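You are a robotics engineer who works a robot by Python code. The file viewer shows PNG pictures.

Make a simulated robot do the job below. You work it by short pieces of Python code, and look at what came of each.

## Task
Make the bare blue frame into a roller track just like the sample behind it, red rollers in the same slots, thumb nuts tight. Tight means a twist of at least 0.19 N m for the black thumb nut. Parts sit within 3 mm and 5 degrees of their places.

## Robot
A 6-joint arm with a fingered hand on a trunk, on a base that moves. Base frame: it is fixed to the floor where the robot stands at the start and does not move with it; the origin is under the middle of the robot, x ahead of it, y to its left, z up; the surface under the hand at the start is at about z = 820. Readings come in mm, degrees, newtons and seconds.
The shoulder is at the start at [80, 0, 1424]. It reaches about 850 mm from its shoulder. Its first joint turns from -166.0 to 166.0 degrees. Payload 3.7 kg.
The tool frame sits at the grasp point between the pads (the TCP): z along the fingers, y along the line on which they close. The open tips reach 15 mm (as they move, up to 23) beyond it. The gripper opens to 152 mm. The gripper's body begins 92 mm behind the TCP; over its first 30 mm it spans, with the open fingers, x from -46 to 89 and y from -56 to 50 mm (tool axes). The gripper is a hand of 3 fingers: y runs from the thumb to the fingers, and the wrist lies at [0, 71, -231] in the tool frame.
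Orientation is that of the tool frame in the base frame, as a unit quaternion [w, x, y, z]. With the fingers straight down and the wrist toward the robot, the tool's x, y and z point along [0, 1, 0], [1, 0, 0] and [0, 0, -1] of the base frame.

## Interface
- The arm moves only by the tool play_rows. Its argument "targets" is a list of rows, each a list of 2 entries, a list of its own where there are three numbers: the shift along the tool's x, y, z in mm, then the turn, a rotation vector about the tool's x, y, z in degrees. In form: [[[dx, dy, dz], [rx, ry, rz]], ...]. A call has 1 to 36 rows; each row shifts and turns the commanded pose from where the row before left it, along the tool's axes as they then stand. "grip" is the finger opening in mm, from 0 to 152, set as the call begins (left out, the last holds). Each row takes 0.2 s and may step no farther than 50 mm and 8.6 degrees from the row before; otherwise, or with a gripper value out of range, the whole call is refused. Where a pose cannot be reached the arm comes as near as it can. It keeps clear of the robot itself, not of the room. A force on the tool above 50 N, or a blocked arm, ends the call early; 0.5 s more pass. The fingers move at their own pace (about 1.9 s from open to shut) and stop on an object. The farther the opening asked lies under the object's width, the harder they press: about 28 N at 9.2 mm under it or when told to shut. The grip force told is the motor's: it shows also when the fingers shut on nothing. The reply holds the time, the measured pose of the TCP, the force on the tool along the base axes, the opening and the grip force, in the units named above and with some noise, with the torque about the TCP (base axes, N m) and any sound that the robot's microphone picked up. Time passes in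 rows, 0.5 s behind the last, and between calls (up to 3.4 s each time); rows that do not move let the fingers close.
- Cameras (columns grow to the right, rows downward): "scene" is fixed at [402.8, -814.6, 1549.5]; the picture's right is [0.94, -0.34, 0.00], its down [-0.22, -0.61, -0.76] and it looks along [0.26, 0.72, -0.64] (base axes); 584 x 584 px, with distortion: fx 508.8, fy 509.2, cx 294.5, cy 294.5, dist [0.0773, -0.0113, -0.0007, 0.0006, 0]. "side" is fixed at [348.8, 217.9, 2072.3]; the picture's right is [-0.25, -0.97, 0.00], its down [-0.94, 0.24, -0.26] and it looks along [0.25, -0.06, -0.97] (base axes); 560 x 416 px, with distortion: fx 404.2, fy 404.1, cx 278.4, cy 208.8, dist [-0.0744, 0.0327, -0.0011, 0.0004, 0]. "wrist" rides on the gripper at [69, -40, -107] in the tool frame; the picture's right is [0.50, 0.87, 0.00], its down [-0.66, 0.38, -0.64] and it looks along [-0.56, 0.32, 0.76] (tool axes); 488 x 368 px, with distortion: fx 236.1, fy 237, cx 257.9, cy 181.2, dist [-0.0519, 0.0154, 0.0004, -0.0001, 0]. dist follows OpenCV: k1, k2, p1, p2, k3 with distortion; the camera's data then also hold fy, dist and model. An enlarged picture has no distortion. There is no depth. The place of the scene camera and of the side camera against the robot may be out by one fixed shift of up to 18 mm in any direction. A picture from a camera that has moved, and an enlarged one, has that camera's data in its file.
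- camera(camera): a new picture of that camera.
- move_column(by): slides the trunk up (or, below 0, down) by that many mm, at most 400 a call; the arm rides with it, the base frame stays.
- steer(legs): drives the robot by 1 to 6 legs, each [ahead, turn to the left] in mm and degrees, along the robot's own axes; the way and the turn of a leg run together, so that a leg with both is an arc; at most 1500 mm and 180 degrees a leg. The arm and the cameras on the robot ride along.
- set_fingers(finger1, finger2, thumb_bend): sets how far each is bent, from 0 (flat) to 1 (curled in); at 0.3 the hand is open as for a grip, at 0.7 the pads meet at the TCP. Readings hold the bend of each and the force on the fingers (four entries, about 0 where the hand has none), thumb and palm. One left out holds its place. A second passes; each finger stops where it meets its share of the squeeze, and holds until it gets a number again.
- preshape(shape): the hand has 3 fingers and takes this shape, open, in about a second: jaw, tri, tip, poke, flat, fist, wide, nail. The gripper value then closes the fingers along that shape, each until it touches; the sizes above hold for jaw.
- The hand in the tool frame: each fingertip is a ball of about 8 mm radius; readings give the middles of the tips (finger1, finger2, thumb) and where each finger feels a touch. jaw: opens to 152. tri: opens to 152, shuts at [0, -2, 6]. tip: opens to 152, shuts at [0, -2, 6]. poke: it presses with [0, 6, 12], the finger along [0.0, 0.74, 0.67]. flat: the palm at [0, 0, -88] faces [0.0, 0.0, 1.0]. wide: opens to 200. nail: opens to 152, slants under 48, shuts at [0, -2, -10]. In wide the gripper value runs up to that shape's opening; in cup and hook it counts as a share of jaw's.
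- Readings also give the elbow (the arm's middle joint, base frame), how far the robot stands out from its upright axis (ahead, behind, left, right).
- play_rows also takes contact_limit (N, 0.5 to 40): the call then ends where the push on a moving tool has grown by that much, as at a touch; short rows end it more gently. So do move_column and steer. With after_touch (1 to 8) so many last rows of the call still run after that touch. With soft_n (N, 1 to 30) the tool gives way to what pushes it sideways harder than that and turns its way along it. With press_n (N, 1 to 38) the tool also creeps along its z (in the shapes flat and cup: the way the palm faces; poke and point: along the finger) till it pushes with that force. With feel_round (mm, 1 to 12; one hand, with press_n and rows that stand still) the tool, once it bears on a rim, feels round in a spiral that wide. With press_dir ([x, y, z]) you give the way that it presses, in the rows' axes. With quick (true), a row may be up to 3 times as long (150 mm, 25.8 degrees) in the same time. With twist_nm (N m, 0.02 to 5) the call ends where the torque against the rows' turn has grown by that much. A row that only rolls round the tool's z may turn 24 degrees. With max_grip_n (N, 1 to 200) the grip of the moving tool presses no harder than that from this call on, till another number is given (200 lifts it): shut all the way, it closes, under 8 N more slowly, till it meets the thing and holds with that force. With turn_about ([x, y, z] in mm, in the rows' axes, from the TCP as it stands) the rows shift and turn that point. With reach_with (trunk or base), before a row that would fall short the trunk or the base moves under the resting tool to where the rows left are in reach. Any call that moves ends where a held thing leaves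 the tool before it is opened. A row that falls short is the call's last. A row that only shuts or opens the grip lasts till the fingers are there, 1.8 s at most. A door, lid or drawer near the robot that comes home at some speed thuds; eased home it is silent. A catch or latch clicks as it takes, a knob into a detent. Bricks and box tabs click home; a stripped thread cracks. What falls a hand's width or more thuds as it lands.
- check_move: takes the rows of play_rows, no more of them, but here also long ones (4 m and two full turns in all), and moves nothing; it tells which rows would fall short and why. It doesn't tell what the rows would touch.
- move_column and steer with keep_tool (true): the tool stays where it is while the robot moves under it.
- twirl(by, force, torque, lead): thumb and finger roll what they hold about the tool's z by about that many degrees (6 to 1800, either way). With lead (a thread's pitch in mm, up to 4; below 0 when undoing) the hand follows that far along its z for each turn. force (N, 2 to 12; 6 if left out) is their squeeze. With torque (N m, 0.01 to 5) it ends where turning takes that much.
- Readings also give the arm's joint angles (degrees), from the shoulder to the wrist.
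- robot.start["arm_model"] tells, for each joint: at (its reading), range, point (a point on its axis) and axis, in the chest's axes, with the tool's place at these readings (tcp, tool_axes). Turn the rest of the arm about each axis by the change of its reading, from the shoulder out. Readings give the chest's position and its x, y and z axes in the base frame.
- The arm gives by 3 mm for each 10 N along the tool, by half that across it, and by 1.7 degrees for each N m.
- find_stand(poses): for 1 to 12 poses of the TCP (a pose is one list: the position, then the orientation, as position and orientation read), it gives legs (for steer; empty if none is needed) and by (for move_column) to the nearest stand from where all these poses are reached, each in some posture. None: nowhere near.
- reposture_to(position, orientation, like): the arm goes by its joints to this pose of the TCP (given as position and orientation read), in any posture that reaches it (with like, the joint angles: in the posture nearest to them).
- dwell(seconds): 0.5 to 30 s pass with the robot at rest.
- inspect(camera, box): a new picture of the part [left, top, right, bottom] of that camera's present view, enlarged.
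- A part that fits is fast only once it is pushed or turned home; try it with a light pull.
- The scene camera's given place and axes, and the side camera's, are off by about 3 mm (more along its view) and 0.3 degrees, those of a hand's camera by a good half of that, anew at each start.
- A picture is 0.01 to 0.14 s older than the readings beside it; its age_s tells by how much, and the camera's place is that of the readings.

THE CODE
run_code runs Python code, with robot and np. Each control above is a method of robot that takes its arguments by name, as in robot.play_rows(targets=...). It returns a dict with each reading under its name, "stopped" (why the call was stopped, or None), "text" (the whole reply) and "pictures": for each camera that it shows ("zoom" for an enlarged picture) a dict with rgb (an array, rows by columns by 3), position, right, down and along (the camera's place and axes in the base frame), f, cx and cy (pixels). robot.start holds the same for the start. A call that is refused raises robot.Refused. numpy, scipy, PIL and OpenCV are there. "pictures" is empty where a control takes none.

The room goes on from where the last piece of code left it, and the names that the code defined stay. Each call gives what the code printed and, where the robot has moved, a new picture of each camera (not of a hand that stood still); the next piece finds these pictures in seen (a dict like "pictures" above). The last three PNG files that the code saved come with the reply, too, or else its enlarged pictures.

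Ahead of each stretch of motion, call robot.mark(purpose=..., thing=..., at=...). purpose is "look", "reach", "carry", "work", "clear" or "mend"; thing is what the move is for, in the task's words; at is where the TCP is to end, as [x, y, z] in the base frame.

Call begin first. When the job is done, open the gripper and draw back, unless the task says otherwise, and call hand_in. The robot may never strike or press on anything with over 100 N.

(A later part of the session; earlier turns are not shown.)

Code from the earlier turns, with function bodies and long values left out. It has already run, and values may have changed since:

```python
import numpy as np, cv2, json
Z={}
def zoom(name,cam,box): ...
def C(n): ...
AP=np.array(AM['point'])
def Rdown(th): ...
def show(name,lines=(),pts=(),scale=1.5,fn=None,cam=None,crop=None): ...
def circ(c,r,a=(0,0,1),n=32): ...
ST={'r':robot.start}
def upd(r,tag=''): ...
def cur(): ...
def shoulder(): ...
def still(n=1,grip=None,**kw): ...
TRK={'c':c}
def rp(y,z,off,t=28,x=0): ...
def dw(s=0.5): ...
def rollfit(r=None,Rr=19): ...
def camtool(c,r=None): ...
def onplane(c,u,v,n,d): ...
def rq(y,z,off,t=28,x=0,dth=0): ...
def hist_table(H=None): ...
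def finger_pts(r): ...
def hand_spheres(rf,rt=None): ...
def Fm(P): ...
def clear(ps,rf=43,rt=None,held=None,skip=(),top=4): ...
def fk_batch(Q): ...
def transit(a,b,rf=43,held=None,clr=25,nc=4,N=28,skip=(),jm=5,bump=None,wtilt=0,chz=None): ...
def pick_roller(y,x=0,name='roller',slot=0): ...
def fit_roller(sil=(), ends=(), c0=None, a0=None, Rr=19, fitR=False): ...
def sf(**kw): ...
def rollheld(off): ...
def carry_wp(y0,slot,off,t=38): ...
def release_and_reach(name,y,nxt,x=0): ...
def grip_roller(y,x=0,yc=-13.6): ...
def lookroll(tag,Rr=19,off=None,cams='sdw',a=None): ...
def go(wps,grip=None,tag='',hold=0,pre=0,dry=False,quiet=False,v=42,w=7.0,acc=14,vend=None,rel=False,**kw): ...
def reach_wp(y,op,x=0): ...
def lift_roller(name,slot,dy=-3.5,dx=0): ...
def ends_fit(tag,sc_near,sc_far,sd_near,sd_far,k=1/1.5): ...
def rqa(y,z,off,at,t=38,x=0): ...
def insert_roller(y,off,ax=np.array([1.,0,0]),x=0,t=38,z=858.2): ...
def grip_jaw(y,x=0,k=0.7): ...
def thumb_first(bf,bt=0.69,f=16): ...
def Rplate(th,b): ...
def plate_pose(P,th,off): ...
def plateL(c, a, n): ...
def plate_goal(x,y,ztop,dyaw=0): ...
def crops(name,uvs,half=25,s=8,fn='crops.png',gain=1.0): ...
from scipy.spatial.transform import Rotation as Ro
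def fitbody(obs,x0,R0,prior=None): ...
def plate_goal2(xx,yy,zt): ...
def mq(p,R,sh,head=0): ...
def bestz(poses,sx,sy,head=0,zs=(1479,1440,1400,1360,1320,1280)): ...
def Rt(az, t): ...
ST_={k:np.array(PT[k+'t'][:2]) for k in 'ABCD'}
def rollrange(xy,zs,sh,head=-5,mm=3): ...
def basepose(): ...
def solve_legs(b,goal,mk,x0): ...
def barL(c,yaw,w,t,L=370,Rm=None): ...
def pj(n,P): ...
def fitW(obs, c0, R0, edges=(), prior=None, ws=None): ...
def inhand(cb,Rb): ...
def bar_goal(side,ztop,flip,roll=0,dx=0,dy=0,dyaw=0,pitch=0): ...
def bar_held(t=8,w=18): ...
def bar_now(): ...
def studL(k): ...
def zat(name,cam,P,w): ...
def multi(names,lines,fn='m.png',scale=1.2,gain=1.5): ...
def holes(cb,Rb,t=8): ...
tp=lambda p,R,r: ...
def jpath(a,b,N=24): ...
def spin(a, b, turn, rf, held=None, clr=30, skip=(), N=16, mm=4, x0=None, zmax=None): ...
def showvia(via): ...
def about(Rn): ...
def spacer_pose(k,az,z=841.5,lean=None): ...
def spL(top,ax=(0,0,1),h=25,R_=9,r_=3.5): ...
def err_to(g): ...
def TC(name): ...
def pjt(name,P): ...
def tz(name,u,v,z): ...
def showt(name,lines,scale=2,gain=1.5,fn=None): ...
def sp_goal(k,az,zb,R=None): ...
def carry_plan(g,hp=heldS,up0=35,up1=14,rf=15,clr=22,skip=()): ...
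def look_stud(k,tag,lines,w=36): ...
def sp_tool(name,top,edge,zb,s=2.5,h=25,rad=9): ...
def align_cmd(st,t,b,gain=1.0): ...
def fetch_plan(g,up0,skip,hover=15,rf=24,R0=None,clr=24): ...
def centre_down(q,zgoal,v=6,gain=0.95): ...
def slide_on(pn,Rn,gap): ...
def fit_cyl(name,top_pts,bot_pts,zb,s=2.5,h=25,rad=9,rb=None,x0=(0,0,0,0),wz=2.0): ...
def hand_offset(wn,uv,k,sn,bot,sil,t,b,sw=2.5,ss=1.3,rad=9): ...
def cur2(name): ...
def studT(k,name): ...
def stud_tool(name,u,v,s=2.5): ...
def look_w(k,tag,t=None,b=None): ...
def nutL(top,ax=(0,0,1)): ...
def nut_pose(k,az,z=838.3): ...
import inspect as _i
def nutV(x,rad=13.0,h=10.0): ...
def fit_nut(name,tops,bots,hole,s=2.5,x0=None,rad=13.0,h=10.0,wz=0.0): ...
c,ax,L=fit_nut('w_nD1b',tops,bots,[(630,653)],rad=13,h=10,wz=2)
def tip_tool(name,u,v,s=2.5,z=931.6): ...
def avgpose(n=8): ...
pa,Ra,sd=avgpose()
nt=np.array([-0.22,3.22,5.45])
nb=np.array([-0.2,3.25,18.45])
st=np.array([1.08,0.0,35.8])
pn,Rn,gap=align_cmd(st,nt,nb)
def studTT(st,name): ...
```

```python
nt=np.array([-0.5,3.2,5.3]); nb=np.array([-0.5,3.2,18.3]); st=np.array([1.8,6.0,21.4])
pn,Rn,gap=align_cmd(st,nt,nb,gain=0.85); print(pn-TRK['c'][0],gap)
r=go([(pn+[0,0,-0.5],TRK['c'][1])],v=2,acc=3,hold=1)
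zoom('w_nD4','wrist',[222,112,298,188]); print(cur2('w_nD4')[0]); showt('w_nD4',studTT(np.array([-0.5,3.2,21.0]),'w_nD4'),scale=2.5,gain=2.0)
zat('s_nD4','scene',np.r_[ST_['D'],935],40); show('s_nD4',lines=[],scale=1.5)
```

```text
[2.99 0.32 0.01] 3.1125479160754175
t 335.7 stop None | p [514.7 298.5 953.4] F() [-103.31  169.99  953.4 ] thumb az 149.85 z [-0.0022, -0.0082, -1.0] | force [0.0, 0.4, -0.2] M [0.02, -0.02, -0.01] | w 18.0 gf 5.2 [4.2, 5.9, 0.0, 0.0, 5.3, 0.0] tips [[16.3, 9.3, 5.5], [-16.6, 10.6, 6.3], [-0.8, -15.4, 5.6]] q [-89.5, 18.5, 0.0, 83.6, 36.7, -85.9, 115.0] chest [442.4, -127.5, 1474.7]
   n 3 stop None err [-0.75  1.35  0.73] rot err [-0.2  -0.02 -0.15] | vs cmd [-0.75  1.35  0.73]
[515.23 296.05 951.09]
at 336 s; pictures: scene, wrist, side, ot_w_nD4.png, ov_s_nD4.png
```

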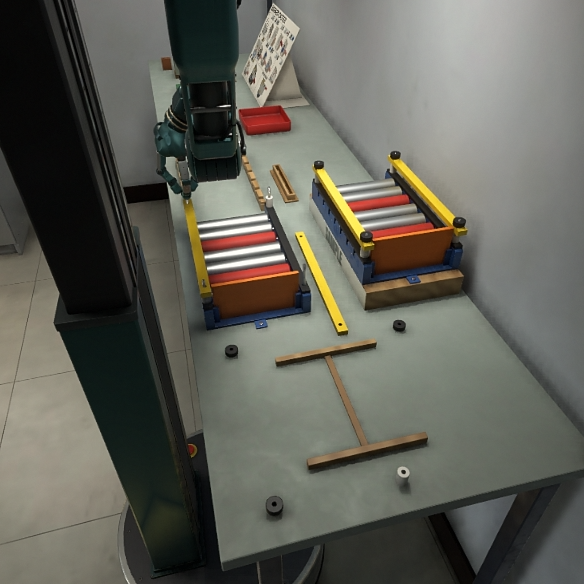

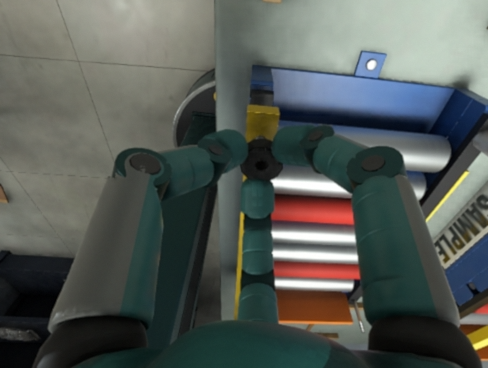

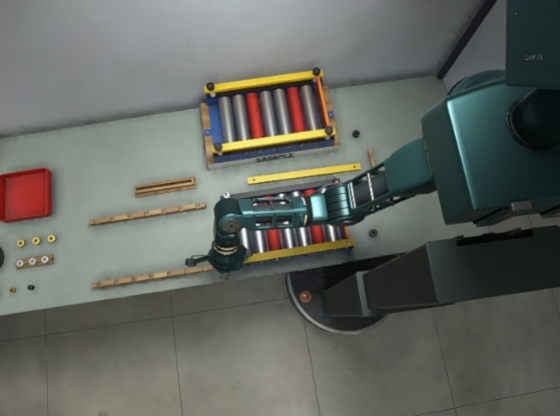

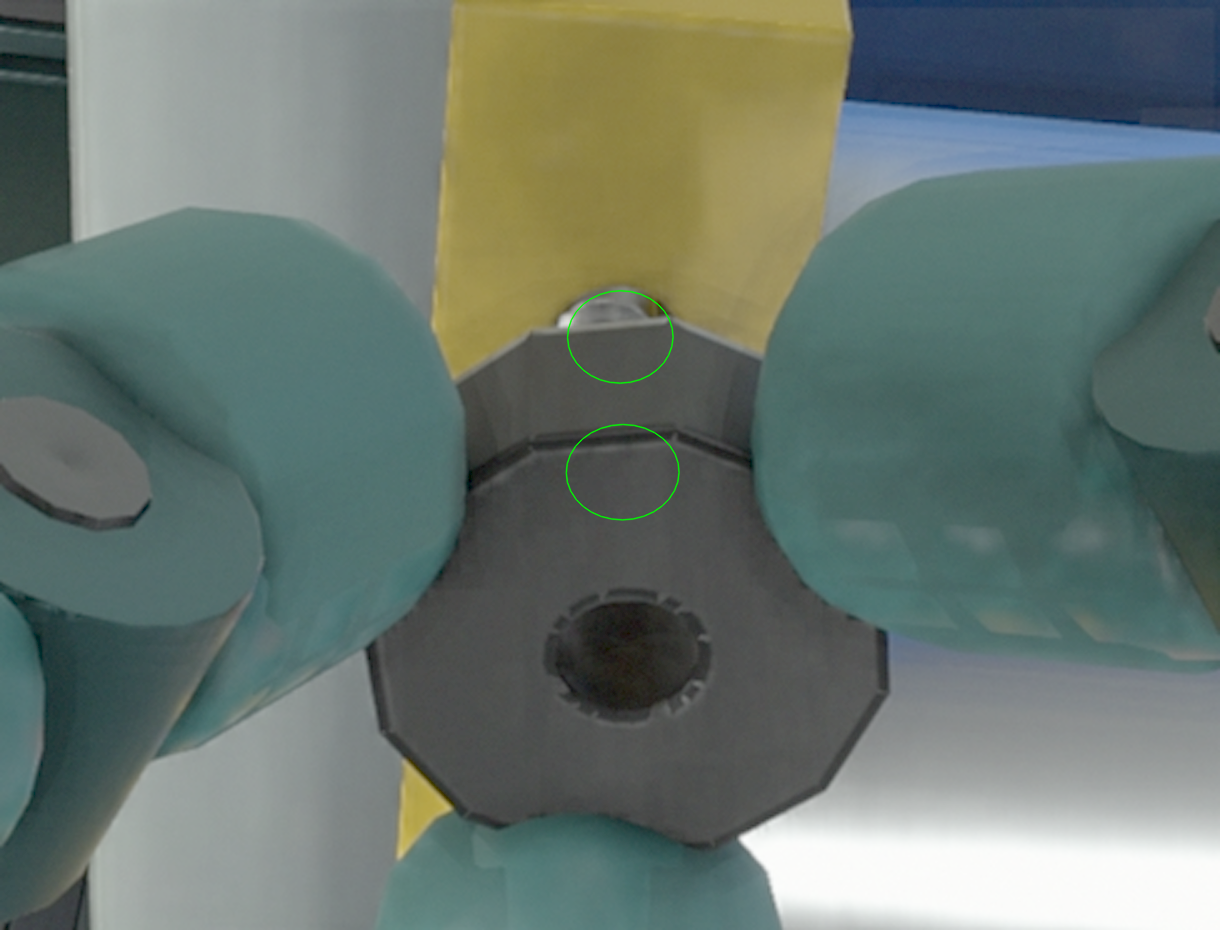

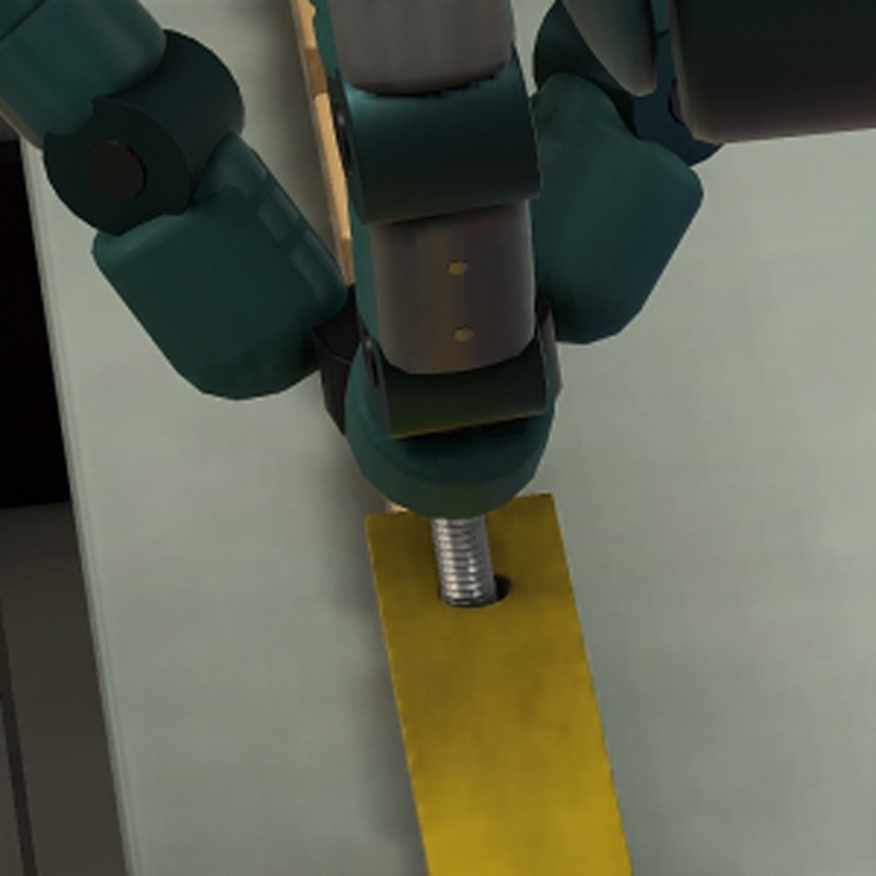

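```python
pc,Rc=TRK['c']; d=Rc@np.array([-0.6,-0.1,0])
r=go([(pc+d*0.6+[0,0,-2],Rc,1),(pc+d*0.6+[0,0,-9],Rc)],v=1.5,acc=3,contact_limit=2.0); print(r['text'])
zoom('w_nD5','wrist',[222,112,298,188]); print(cur2('w_nD5')[0]); showt('w_nD5',L,scale=2.5,gain=2.0)
zat('s_nD5','scene',np.r_[ST_['D'],935],40); show('s_nD5',lines=[],scale=1.5)
```

```text
t 337.3 stop stopped in row 5: the force on the tool changed by as much as was asked; the commanded pose now lies on the row's line, as far along as the tool got | p [516.6 296.8 948.3] F() [-101.26  168.48  948.3 ] thumb az 149.85 z [-0.0022, -0.0082, -1.0] | force [-0.4, -0.8, -0.1] M [0.0, 0.02, 0.01] | w 17.8 gf 5.9 [4.1, 7.0, 0.1, 0.1, 5.3, 0.0] tips [[16.3, 9.3, 5.5], [-16.6, 10.6, 6.3], [-0.8, -15.4, 5.6]] q [-89.5, 18.3, 0.0, 82.9, 36.7, -85.2, 114.6] chest [442.5, -127.5, 1474.7]
   n 7 stop stopped in row 5: the force on the tool changed by as much as was asked; the commanded pose now lies on the row's line, as far along as the tool got err [ 1.38 -0.06  4.62] rot err [-0.2  -0.02 -0.15] | vs cmd [ 1.38 -0.06  4.62]
time_s: 337.3
position: [516.6, 296.8, 948.3]
orientation: [0.003, 0.867, 0.499, -0.003]
ft_force: [-0.4, -0.8, -0.1]
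moment: [0.0, 0.02, 0.01]
gripper_width: 17.8
finger_force: 5.9
shape: tip
bend: [0.65, 0.64, 0.66]
finger forces: [4.1, 7.0, 0.1, 0.1, 5.3, 0.0]
fingertips: [[16.3, 9.3, 5.5], [-16.6, 10.6, 6.3], [-0.8, -15.4, 5.6]]
touch: [[9.9, 8.4, 5.4], [-11.4, 6.7, 6.5], [-2.1, -10.4, 5.5]]
joint angles: [-89.5, 18.3, 0.0, 82.9, 36.7, -85.2, 114.6]
elbow: [539.9, 4.0, 1161.1]
joints allow a turn about the tool's z of: [50.0, -60.0]
trunk travel left (down, up): [-836.0, 4.0]
robot x, y, heading: [442.5, -129.3, -7.4]
stands out: [268.0, 268.0, 539.0, 304.0]
chest position: [442.5, -127.5, 1474.7]
chest axes: [[0.9917, -0.1283, 0.0], [0.1283, 0.9917, -0.0001], [0.0, 0.0001, 1.0]]
stopped in row 5: the force on the tool changed by as much as was asked; the commanded pose now lies on the row's line, as far along as the tool got
[515.3  293.97 947.11]
at 337 s; pictures: scene, wrist, side, ot_w_nD5.png, ov_s_nD5.png
```

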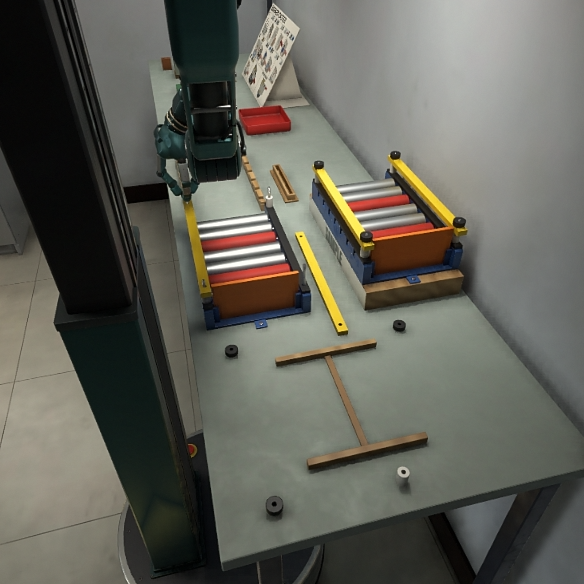

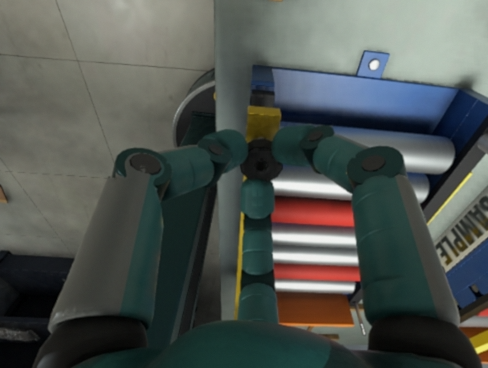

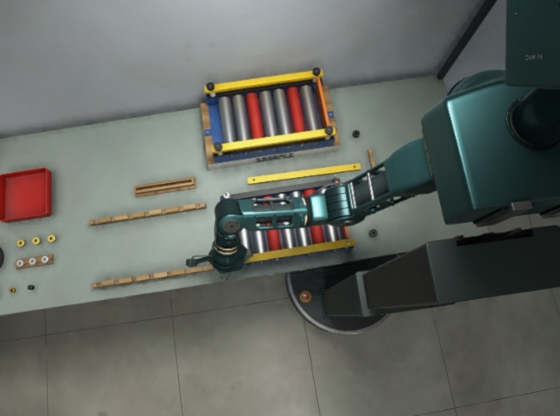

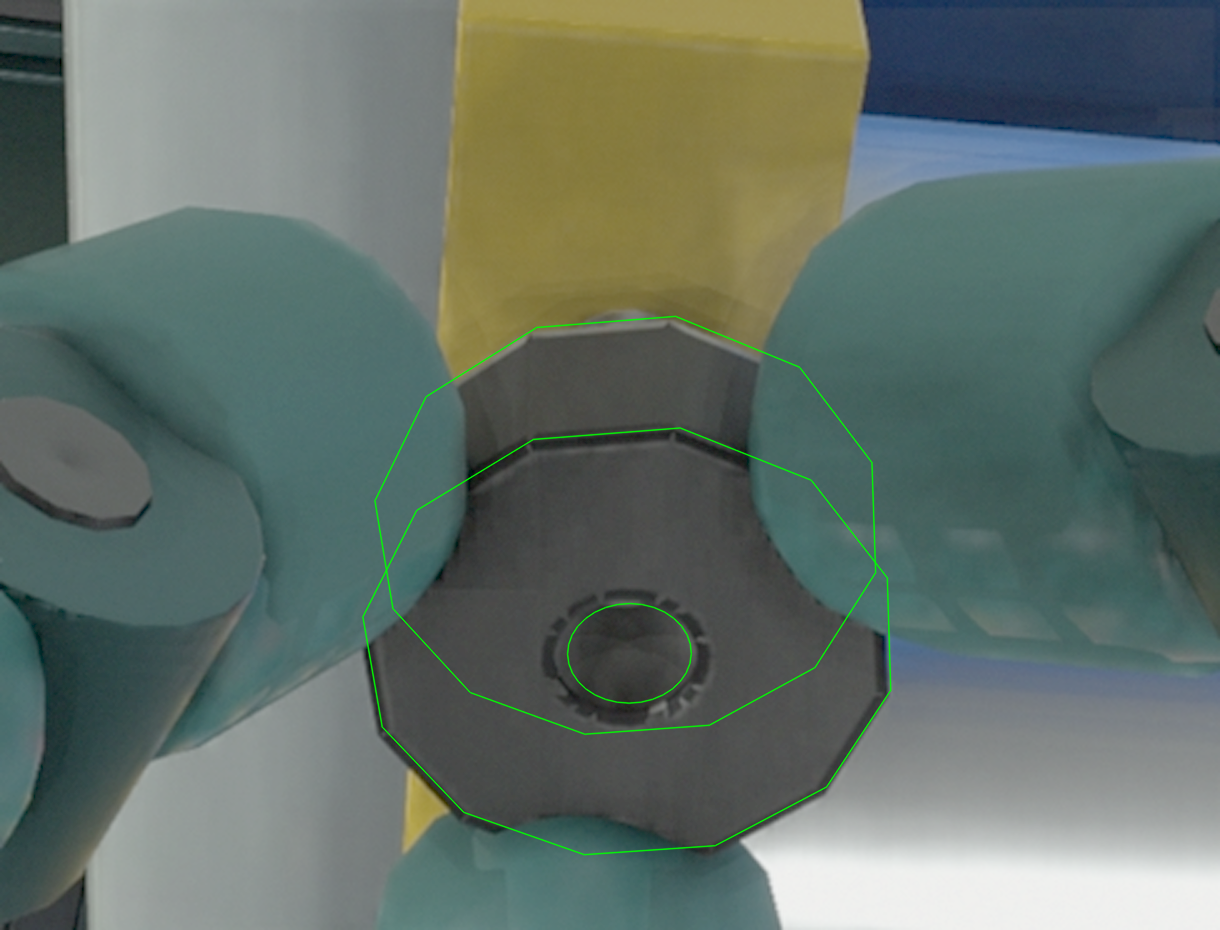

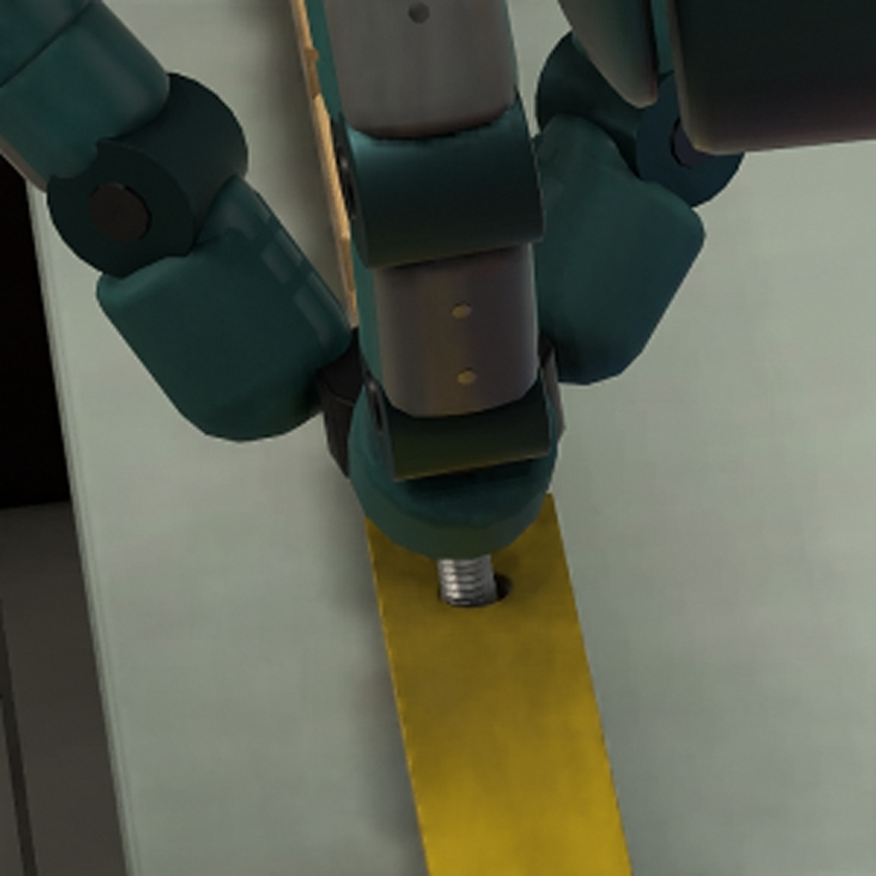

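```python
robot.mark(purpose='work',thing='black thumb nut',at=[float(v) for v in sp_goal('D',150,916.3)[0]])
r=still(4,press_n=3); print(r['text']); TRK['c']=cur()
zoom('w_nD6','wrist',[222,112,298,188]); print(cur2('w_nD6')[0]); showt('w_nD6',L,scale=2.5,gain=2.0)
zat('s_nD6','scene',np.r_[ST_['D'],935],40); show('s_nD6',lines=[],scale=1.5)
```

```text
t 338.6 stop None | p [516.4 297.2 947.9] F() [-101.5   168.86  947.9 ] thumb az 149.85 z [-0.0022, -0.0082, -1.0] | force [-0.3, -0.8, 4.0] M [-0.06, 0.04, 0.02] | w 17.9 gf 6.3 [4.4, 7.0, 0.0, 0.1, 5.4, 0.1] tips [[16.3, 9.3, 5.5], [-16.6, 10.6, 6.3], [-0.8, -15.4, 5.6]] q [-89.5, 18.4, 0.0, 82.6, 36.7, -85.0, 114.4] chest [442.2, -128.1, 1474.7]
time_s: 338.6
position: [516.4, 297.2, 947.9]
orientation: [0.003, 0.867, 0.499, -0.003]
ft_force: [-0.3, -0.8, 4.0]
mean force: [-0.18, -1.17, 2.1]
moment: [-0.06, 0.04, 0.02]
gripper_width: 17.9
finger_force: 6.3
shape: tip
bend: [0.65, 0.64, 0.67]
finger forces: [4.4, 7.0, 0.0, 0.1, 5.4, 0.1]
fingertips: [[16.3, 9.3, 5.5], [-16.6, 10.6, 6.3], [-0.8, -15.4, 5.6]]
touch: [[10.0, 7.6, 6.3], [-11.0, 6.8, 6.1], [-2.2, -9.7, 6.1]]
joint angles: [-89.5, 18.4, 0.0, 82.6, 36.7, -85.0, 114.4]
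elbow: [539.9, 4.0, 1161.1]
joints allow a turn about the tool's z of: [50.0, -60.0]
trunk travel left (down, up): [-836.0, 4.0]
robot x, y, heading: [442.5, -129.3, -7.4]
stands out: [268.0, 268.0, 539.0, 304.0]
chest position: [442.2, -128.1, 1474.7]
chest axes: [[0.9917, -0.1283, 0.0001], [0.1283, 0.9917, 0.0004], [-0.0001, -0.0004, 1.0]]
[515.01 294.37 946.65]
at 339 s; pictures: scene, wrist, side, ot_w_nD6.png, ov_s_nD6.png
```

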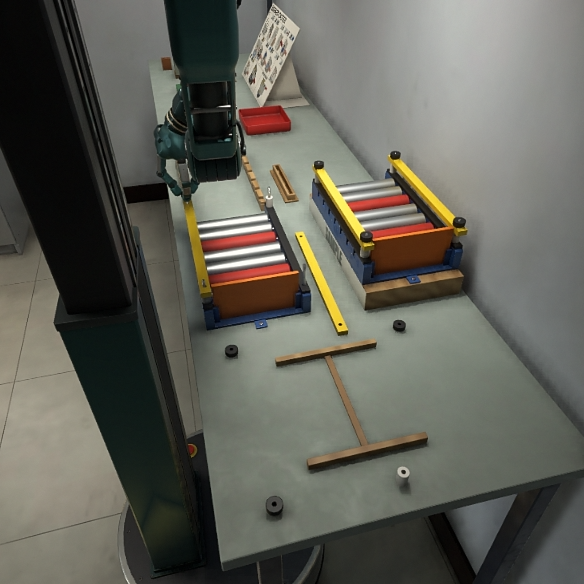

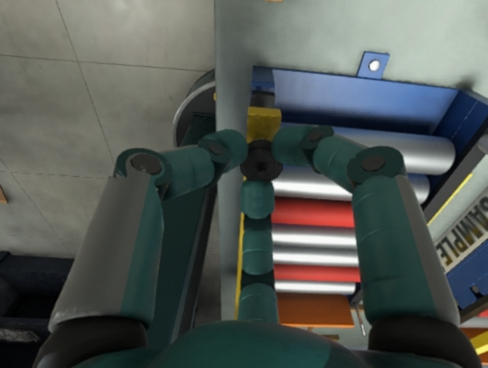

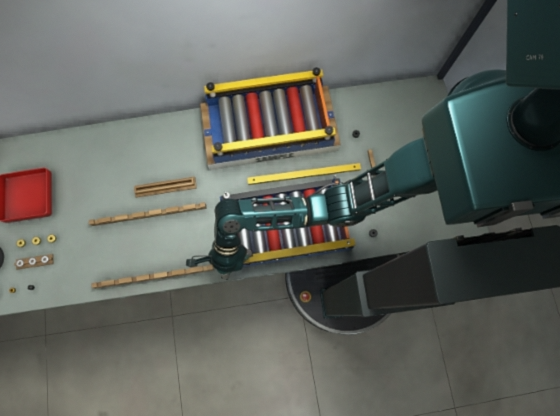

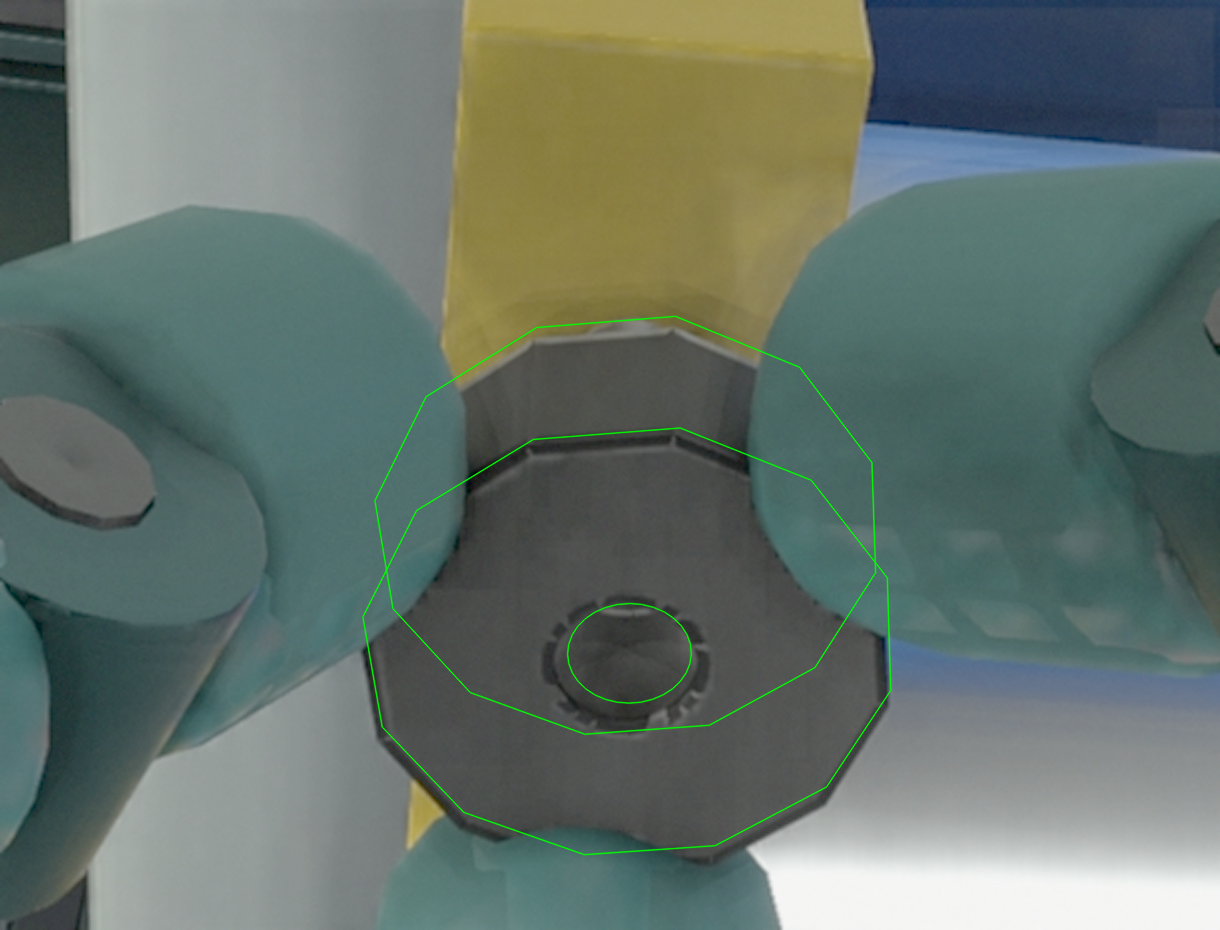

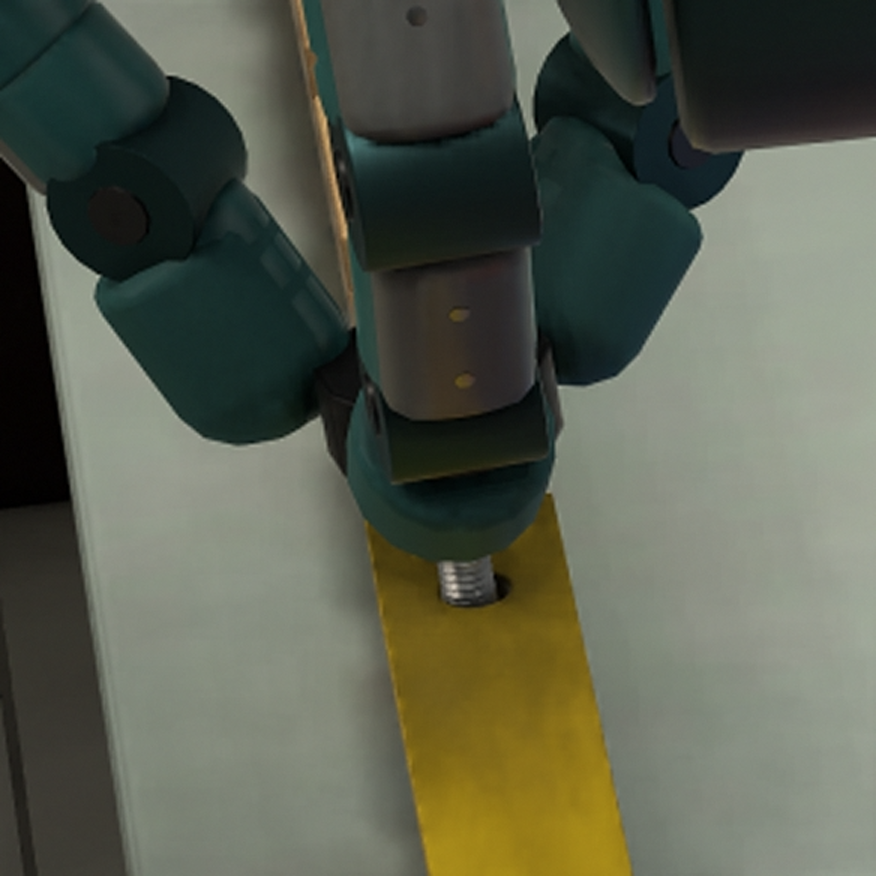

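```python
r=upd(robot.twirl(by=360,lead=1.0,force=6,torque=0.1)); print(r['text']); TRK['c']=cur()
zoom('w_nD7','wrist',[222,112,298,188]); print(cur2('w_nD7')[0]); showt('w_nD7',L,scale=2.5,gain=2.0)
zat('s_nD7','scene',np.r_[ST_['D'],935],40); show('s_nD7',lines=[],scale=1.5)
```

```text
time_s: 348.6
position: [516.4, 295.5, 948.2]
orientation: [0.003, 0.708, 0.707, -0.002]
ft_force: [0.9, -0.9, 0.4]
mean force: [0.74, -0.93, 1.98]
moment: [0.05, -0.02, -0.01]
gripper_width: 1.3
finger_force: 4.1
shape: tip
bend: [0.67, 0.66, 0.7]
finger forces: [6.3, 5.5, 0.0, 0.0, 6.5, 0.0]
fingertips: [[11.4, 6.1, 6.9], [-12.6, 7.7, 7.7], [-0.1, -9.5, 7.0]]
touch: [[10.8, 2.5, 16.8], [-12.1, 8.2, 17.2], [0.8, -12.2, 16.1]]
joint angles: [-88.9, 24.6, 0.0, 72.7, 40.3, -101.3, 88.4]
elbow: [546.8, 35.6, 1179.7]
trunk travel left (down, up): [-836.0, 4.0]
robot x, y, heading: [442.5, -129.3, -7.4]
stands out: [268.0, 268.0, 518.0, 304.0]
chest position: [442.5, -127.6, 1474.7]
chest axes: [[0.9917, -0.1283, 0.0], [0.1283, 0.9917, 0.0], [0.0, 0.0, 1.0]]
fingers rolled: 30.0
strokes: 1
stopped: the grip shut on nothing
[516.63 292.82 946.55]
at 349 s; pictures: scene, wrist, side, ot_w_nD7.png, ov_s_nD7.png
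```

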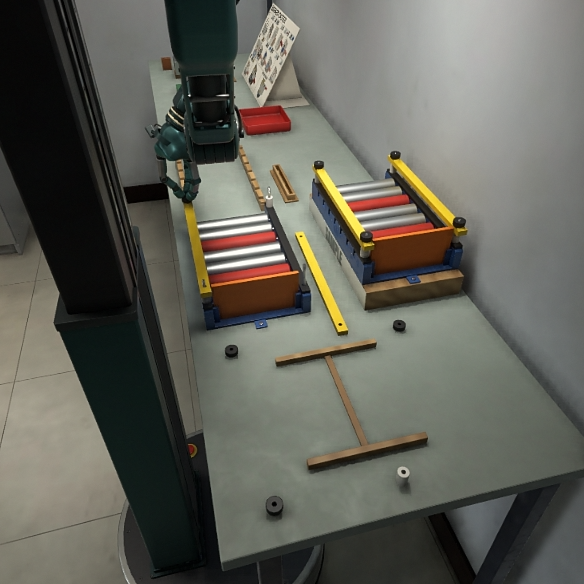

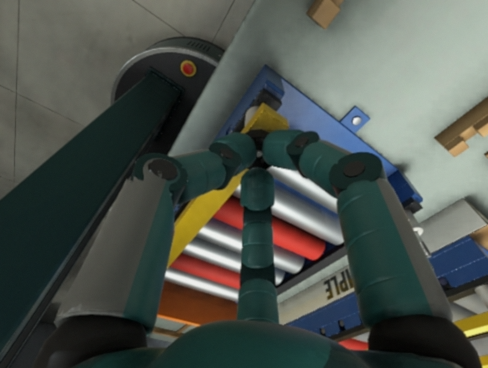

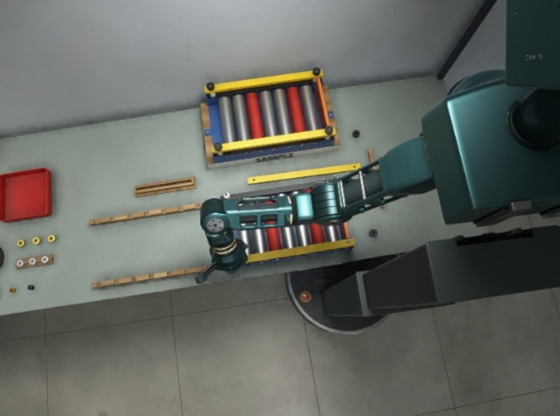

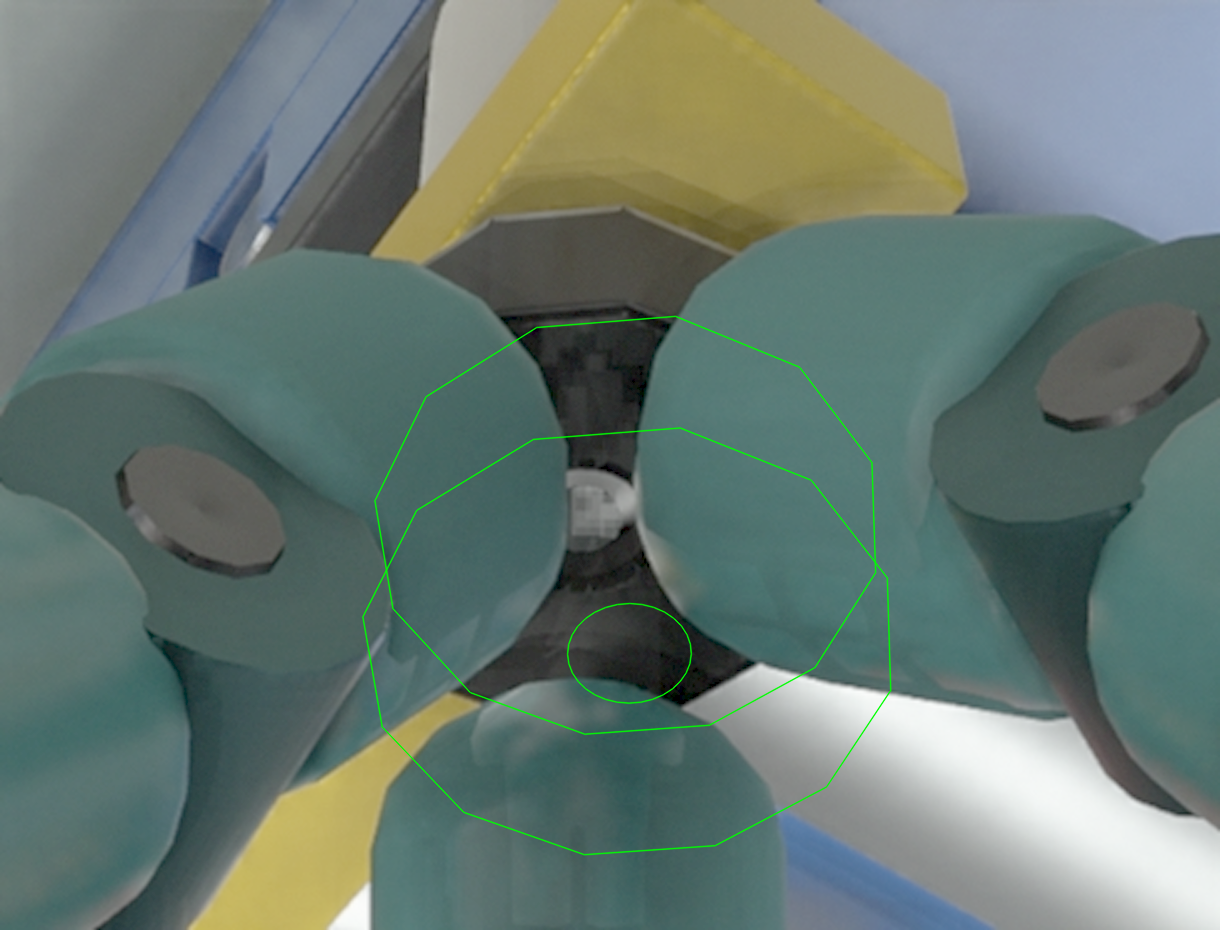

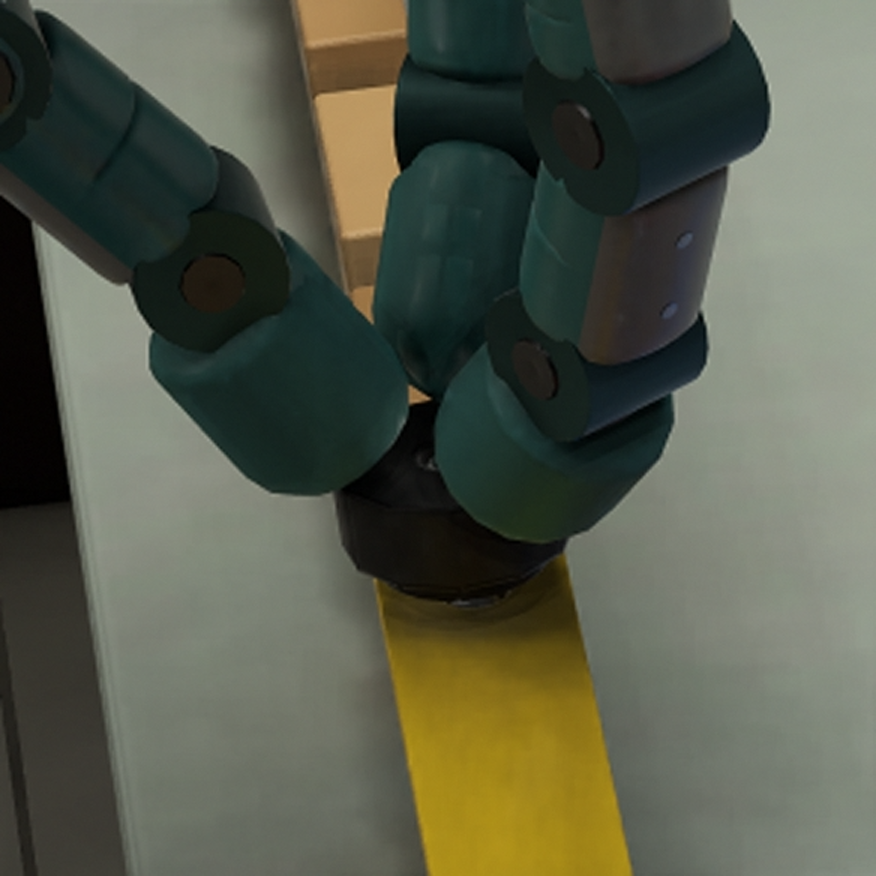

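```python
def nutW(k,zt,a0=0):
    return [np.array(circ(np.r_[ST_[k],z],r_)) for z,r_ in ((zt,13),(zt-10,13),(916.3,4))]+[np.array(circ(np.r_[ST_[k],931.6],2))]
zat('s_nD8','scene',np.r_[ST_['D'],925],22); multi(['s_nD8'],lines=nutW('D',931.5),scale=1.5,gain=2.2,fn='m1.png')
multi(['s_nD8'],lines=[],scale=1.5,gain=2.6,fn='m2.png')
c,ax,L2=fit_nut('w_nD7',[(497,318),(626,308)],[(493,217),(624,207)],[(590,510)],x0=(0,0,17))
print(tip_tool('w_nD7',590,510))
```

```text
top [-3.99  3.15 22.84] axis [ 1.9 -2.3] collar bottom [-3.56  2.62 35.83] rms px 0.77
[ 0.59  0.56 14.95]
at 349 s; pictures: m1.png, m2.png
```

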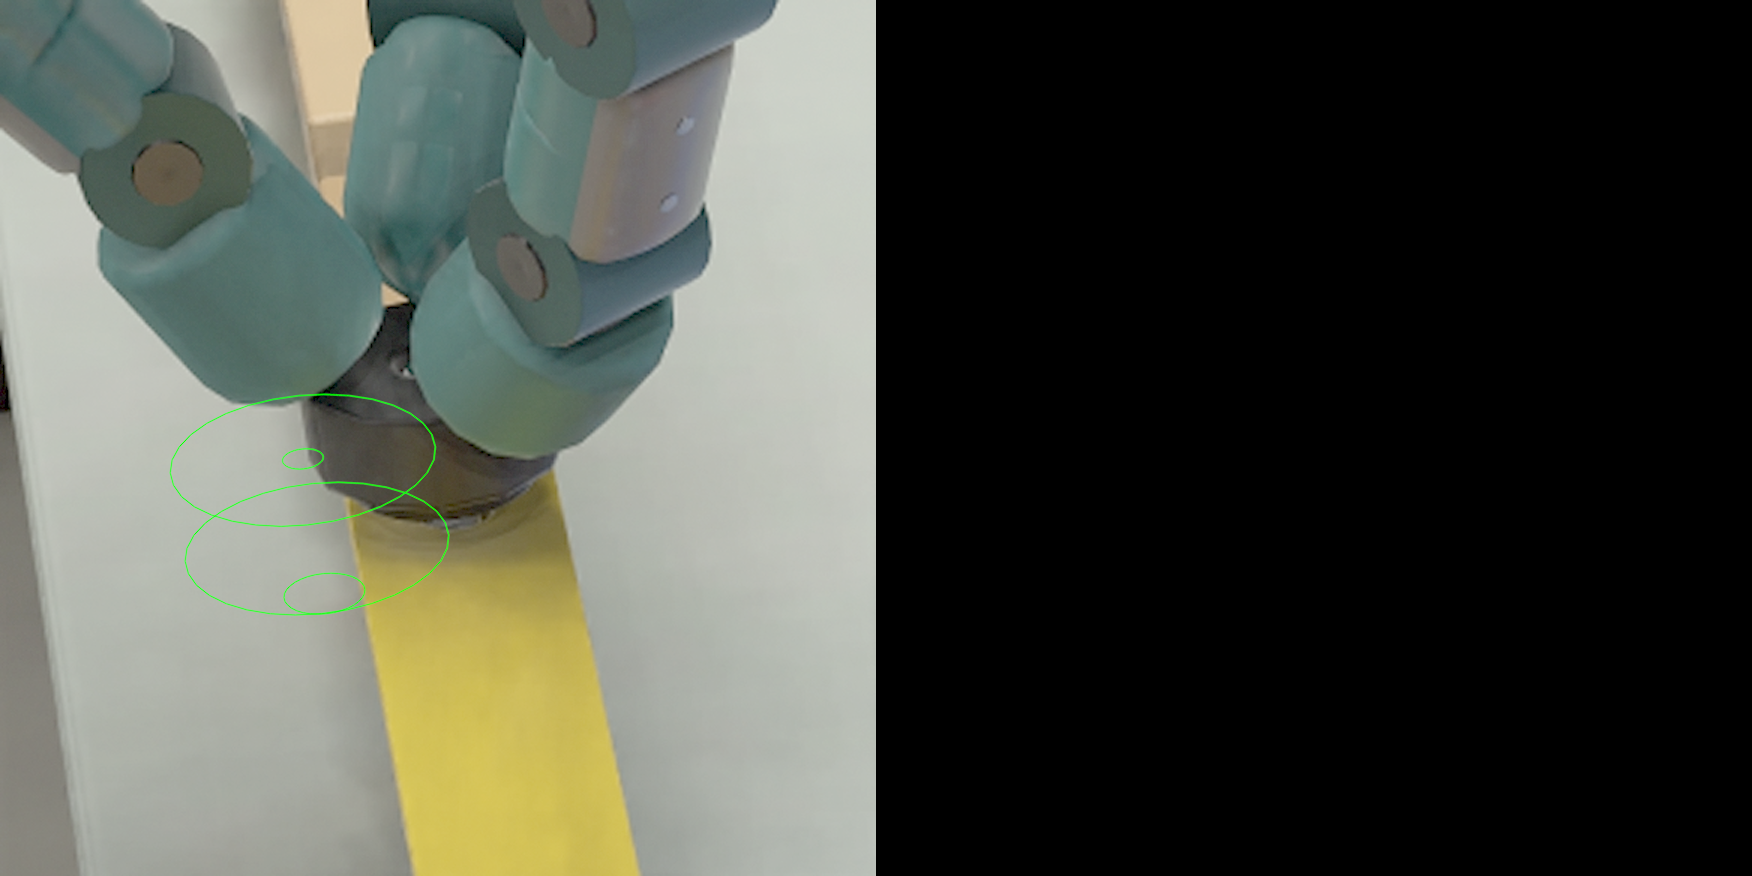

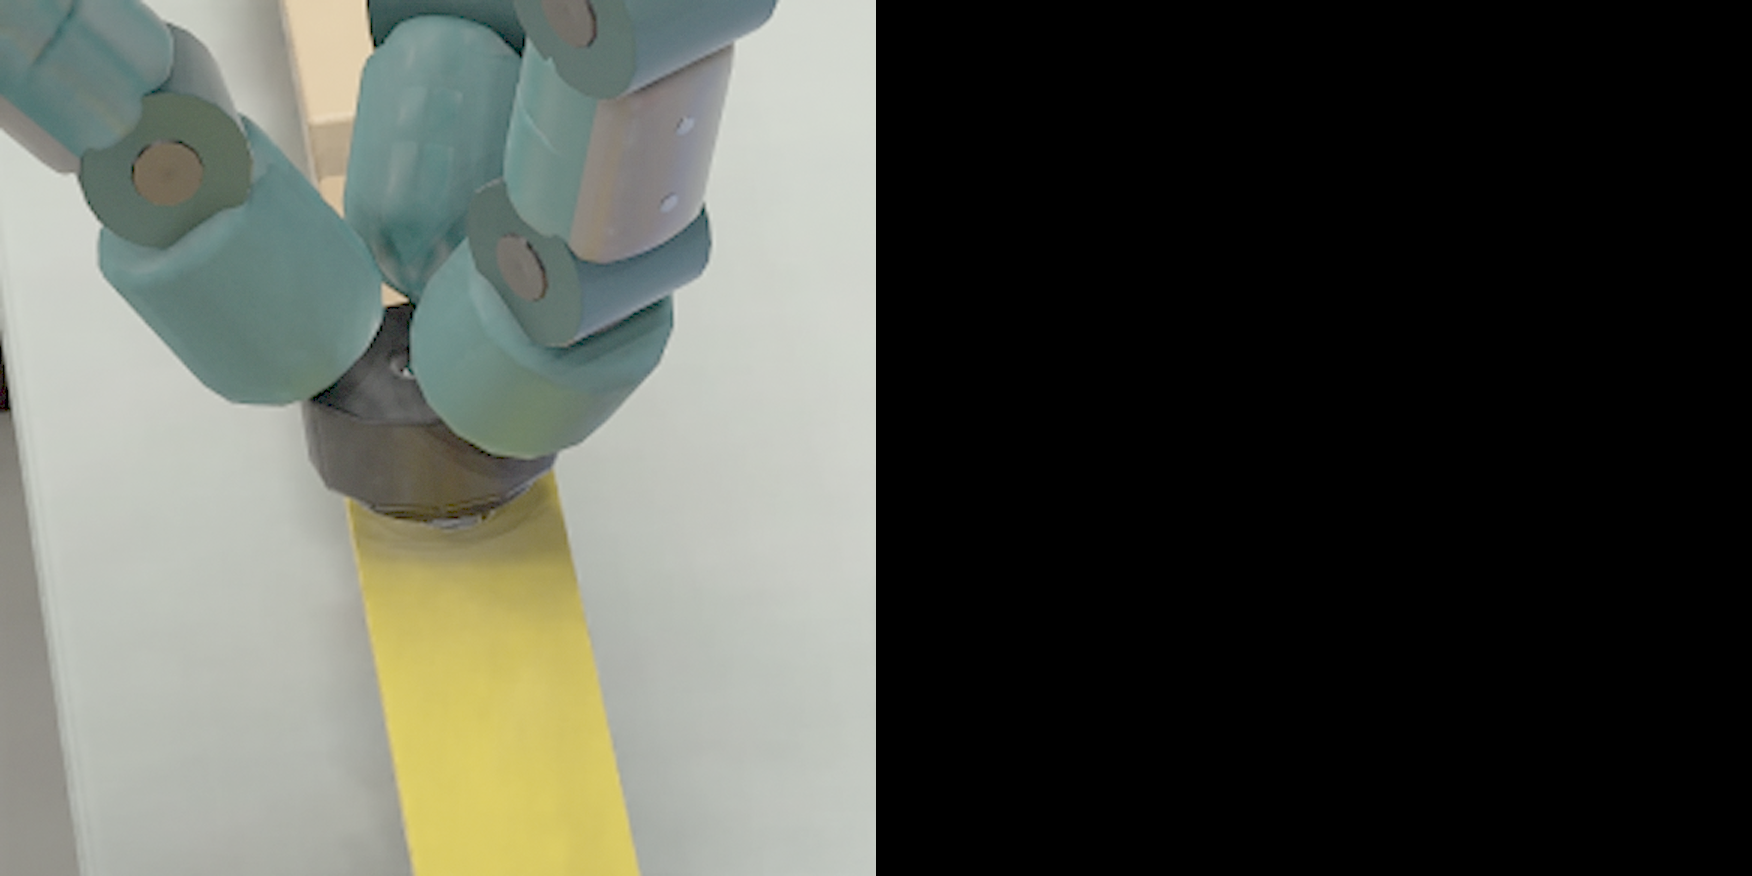

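```python
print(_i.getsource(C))
sh,hd=shoulder()
for az in (95,100,105,185,190,195,200): print(az,mq(np.r_[ST_['D'],934],Rdown(az),sh,hd))
pc,Rc=TRK['c']
robot.mark(purpose='reach',thing='black thumb nut',at=[float(ST_['D'][0]),float(ST_['D'][1]),935.0])
d=Rc@np.array([0.0,0.9,0])
r=go([(pc+d*0.3+[0,0,0.7],Rc,1),(pc+d+[0,0,-12],Rdown(190))],grip=36,pre=1,v=6,w=5,acc=5,hold=0,contact_limit=4)
zoom('w_nD9','wrist',[222,112,298,188]); print(cur2('w_nD9')[0]); showt('w_nD9',[],scale=2.5,gain=2.0)
zat('sc_nD9','scene',np.r_[ST_['D'],925],22); multi(['sc_nD9'],lines=nutW('D',933.3),scale=1.5,gain=2.2,fn='m1.png')
```

```text
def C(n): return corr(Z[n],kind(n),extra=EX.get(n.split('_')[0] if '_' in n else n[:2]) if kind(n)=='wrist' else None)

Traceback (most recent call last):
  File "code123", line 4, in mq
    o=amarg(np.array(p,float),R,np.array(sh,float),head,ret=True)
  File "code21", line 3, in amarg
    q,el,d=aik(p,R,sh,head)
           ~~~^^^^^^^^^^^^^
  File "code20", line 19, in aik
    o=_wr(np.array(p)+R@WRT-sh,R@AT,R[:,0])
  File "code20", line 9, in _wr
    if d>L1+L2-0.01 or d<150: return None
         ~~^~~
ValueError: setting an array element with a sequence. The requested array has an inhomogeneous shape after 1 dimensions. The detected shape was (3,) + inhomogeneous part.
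at 349 s; pictures: none, as the robot has not moved
```

```python
import linecache
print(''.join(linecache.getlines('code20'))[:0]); print(np.linalg.norm(AP[3]-AP[1]))
L2=float(np.linalg.norm(AP[5]-AP[3])); print(L2)
sh,hd=shoulder(); print(mq(*cur(),sh,hd),ST['r']['joint angles'])
for az in (95,100,105,185,190,195,200): print(az,mq(np.r_[ST_['D'],934],Rdown(az),sh,hd))
```

```text
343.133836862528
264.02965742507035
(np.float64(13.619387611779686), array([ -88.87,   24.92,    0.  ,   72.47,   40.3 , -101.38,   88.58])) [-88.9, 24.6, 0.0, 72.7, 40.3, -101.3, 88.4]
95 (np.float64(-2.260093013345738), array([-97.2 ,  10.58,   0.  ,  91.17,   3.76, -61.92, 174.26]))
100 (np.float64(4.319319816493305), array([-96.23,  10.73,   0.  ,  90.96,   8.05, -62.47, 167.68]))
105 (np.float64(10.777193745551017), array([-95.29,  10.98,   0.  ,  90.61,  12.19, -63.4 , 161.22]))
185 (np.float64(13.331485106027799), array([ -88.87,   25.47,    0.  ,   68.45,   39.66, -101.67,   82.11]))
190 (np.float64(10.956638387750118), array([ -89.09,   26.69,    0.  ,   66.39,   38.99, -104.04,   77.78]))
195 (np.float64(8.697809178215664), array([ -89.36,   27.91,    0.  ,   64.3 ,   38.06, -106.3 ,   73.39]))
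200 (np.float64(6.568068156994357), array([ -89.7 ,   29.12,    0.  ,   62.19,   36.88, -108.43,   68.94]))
at 349 s; pictures: none, as the robot has not moved
```

```python
for az in (205,210,215,220): print(az,mq(np.r_[ST_['D'],934],Rdown(az),sh,hd))
pc,Rc=TRK['c']
robot.mark(purpose='reach',thing='black thumb nut',at=[float(ST_['D'][0]),float(ST_['D'][1]),935.0])
d=Rc@np.array([0.0,0.9,0])
r=go([(pc+d*0.3+[0,0,0.7],Rc,1),(pc+d+[0,0,-12],Rdown(203))],grip=36,pre=1,v=6,w=6,acc=5,hold=0,contact_limit=4)
zoom('w_nD9','wrist',[222,112,298,188]); print(cur2('w_nD9')[0]); showt('w_nD9',[],scale=2.5,gain=2.0)
zat('sc_nD9','scene',np.r_[ST_['D'],925],22); multi(['sc_nD9'],lines=nutW('D',933.3),scale=1.5,gain=2.2,fn='m1.png')
```

```text
205 (np.float64(4.579688167087525), array([ -90.08,   30.32,    0.  ,   60.08,   35.44, -110.42,   64.42]))
210 (np.float64(2.743896193885945), array([ -90.51,   31.5 ,    0.  ,   57.97,   33.76, -112.26,   59.82]))
215 (np.float64(1.070495604570155), array([ -90.98,   32.65,    0.  ,   55.9 ,   31.85, -113.93,   55.13]))
220 (np.float64(-0.43262947037190713), array([ -91.49,   33.76,    0.  ,   53.86,   29.71, -115.43,   50.37]))
t 350.8 stop None | p [517.2 298.1 935.3] F() [-100.78  169.82  935.3 ] thumb az -156.84 z [0.0028, 0.0006, -1.0] | force [0.3, -0.7, -0.9] M [-0.01, 0.0, 0.01] | w 36.9 gf 0.1 [0.0, 0.0, 0.0, 0.1, 0.0, 0.0] tips [[22.2, 13.2, 6.4], [-23.2, 12.9, 5.7], [-0.4, -25.8, 6.0]] q [-90.0, 30.6, 0.0, 59.7, 35.8, -109.3, 65.9] chest [442.4, -127.4, 1474.7]
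   n 6 stop None err [-0.1  2.6 -0.9] rot err [ 0.03 -0.16  0.16] | vs cmd [-0.1  2.6 -0.9]
[517.62 295.67 934.  ]
at 351 s; pictures: scene, wrist, side, ot_w_nD9.png, m1.png
```

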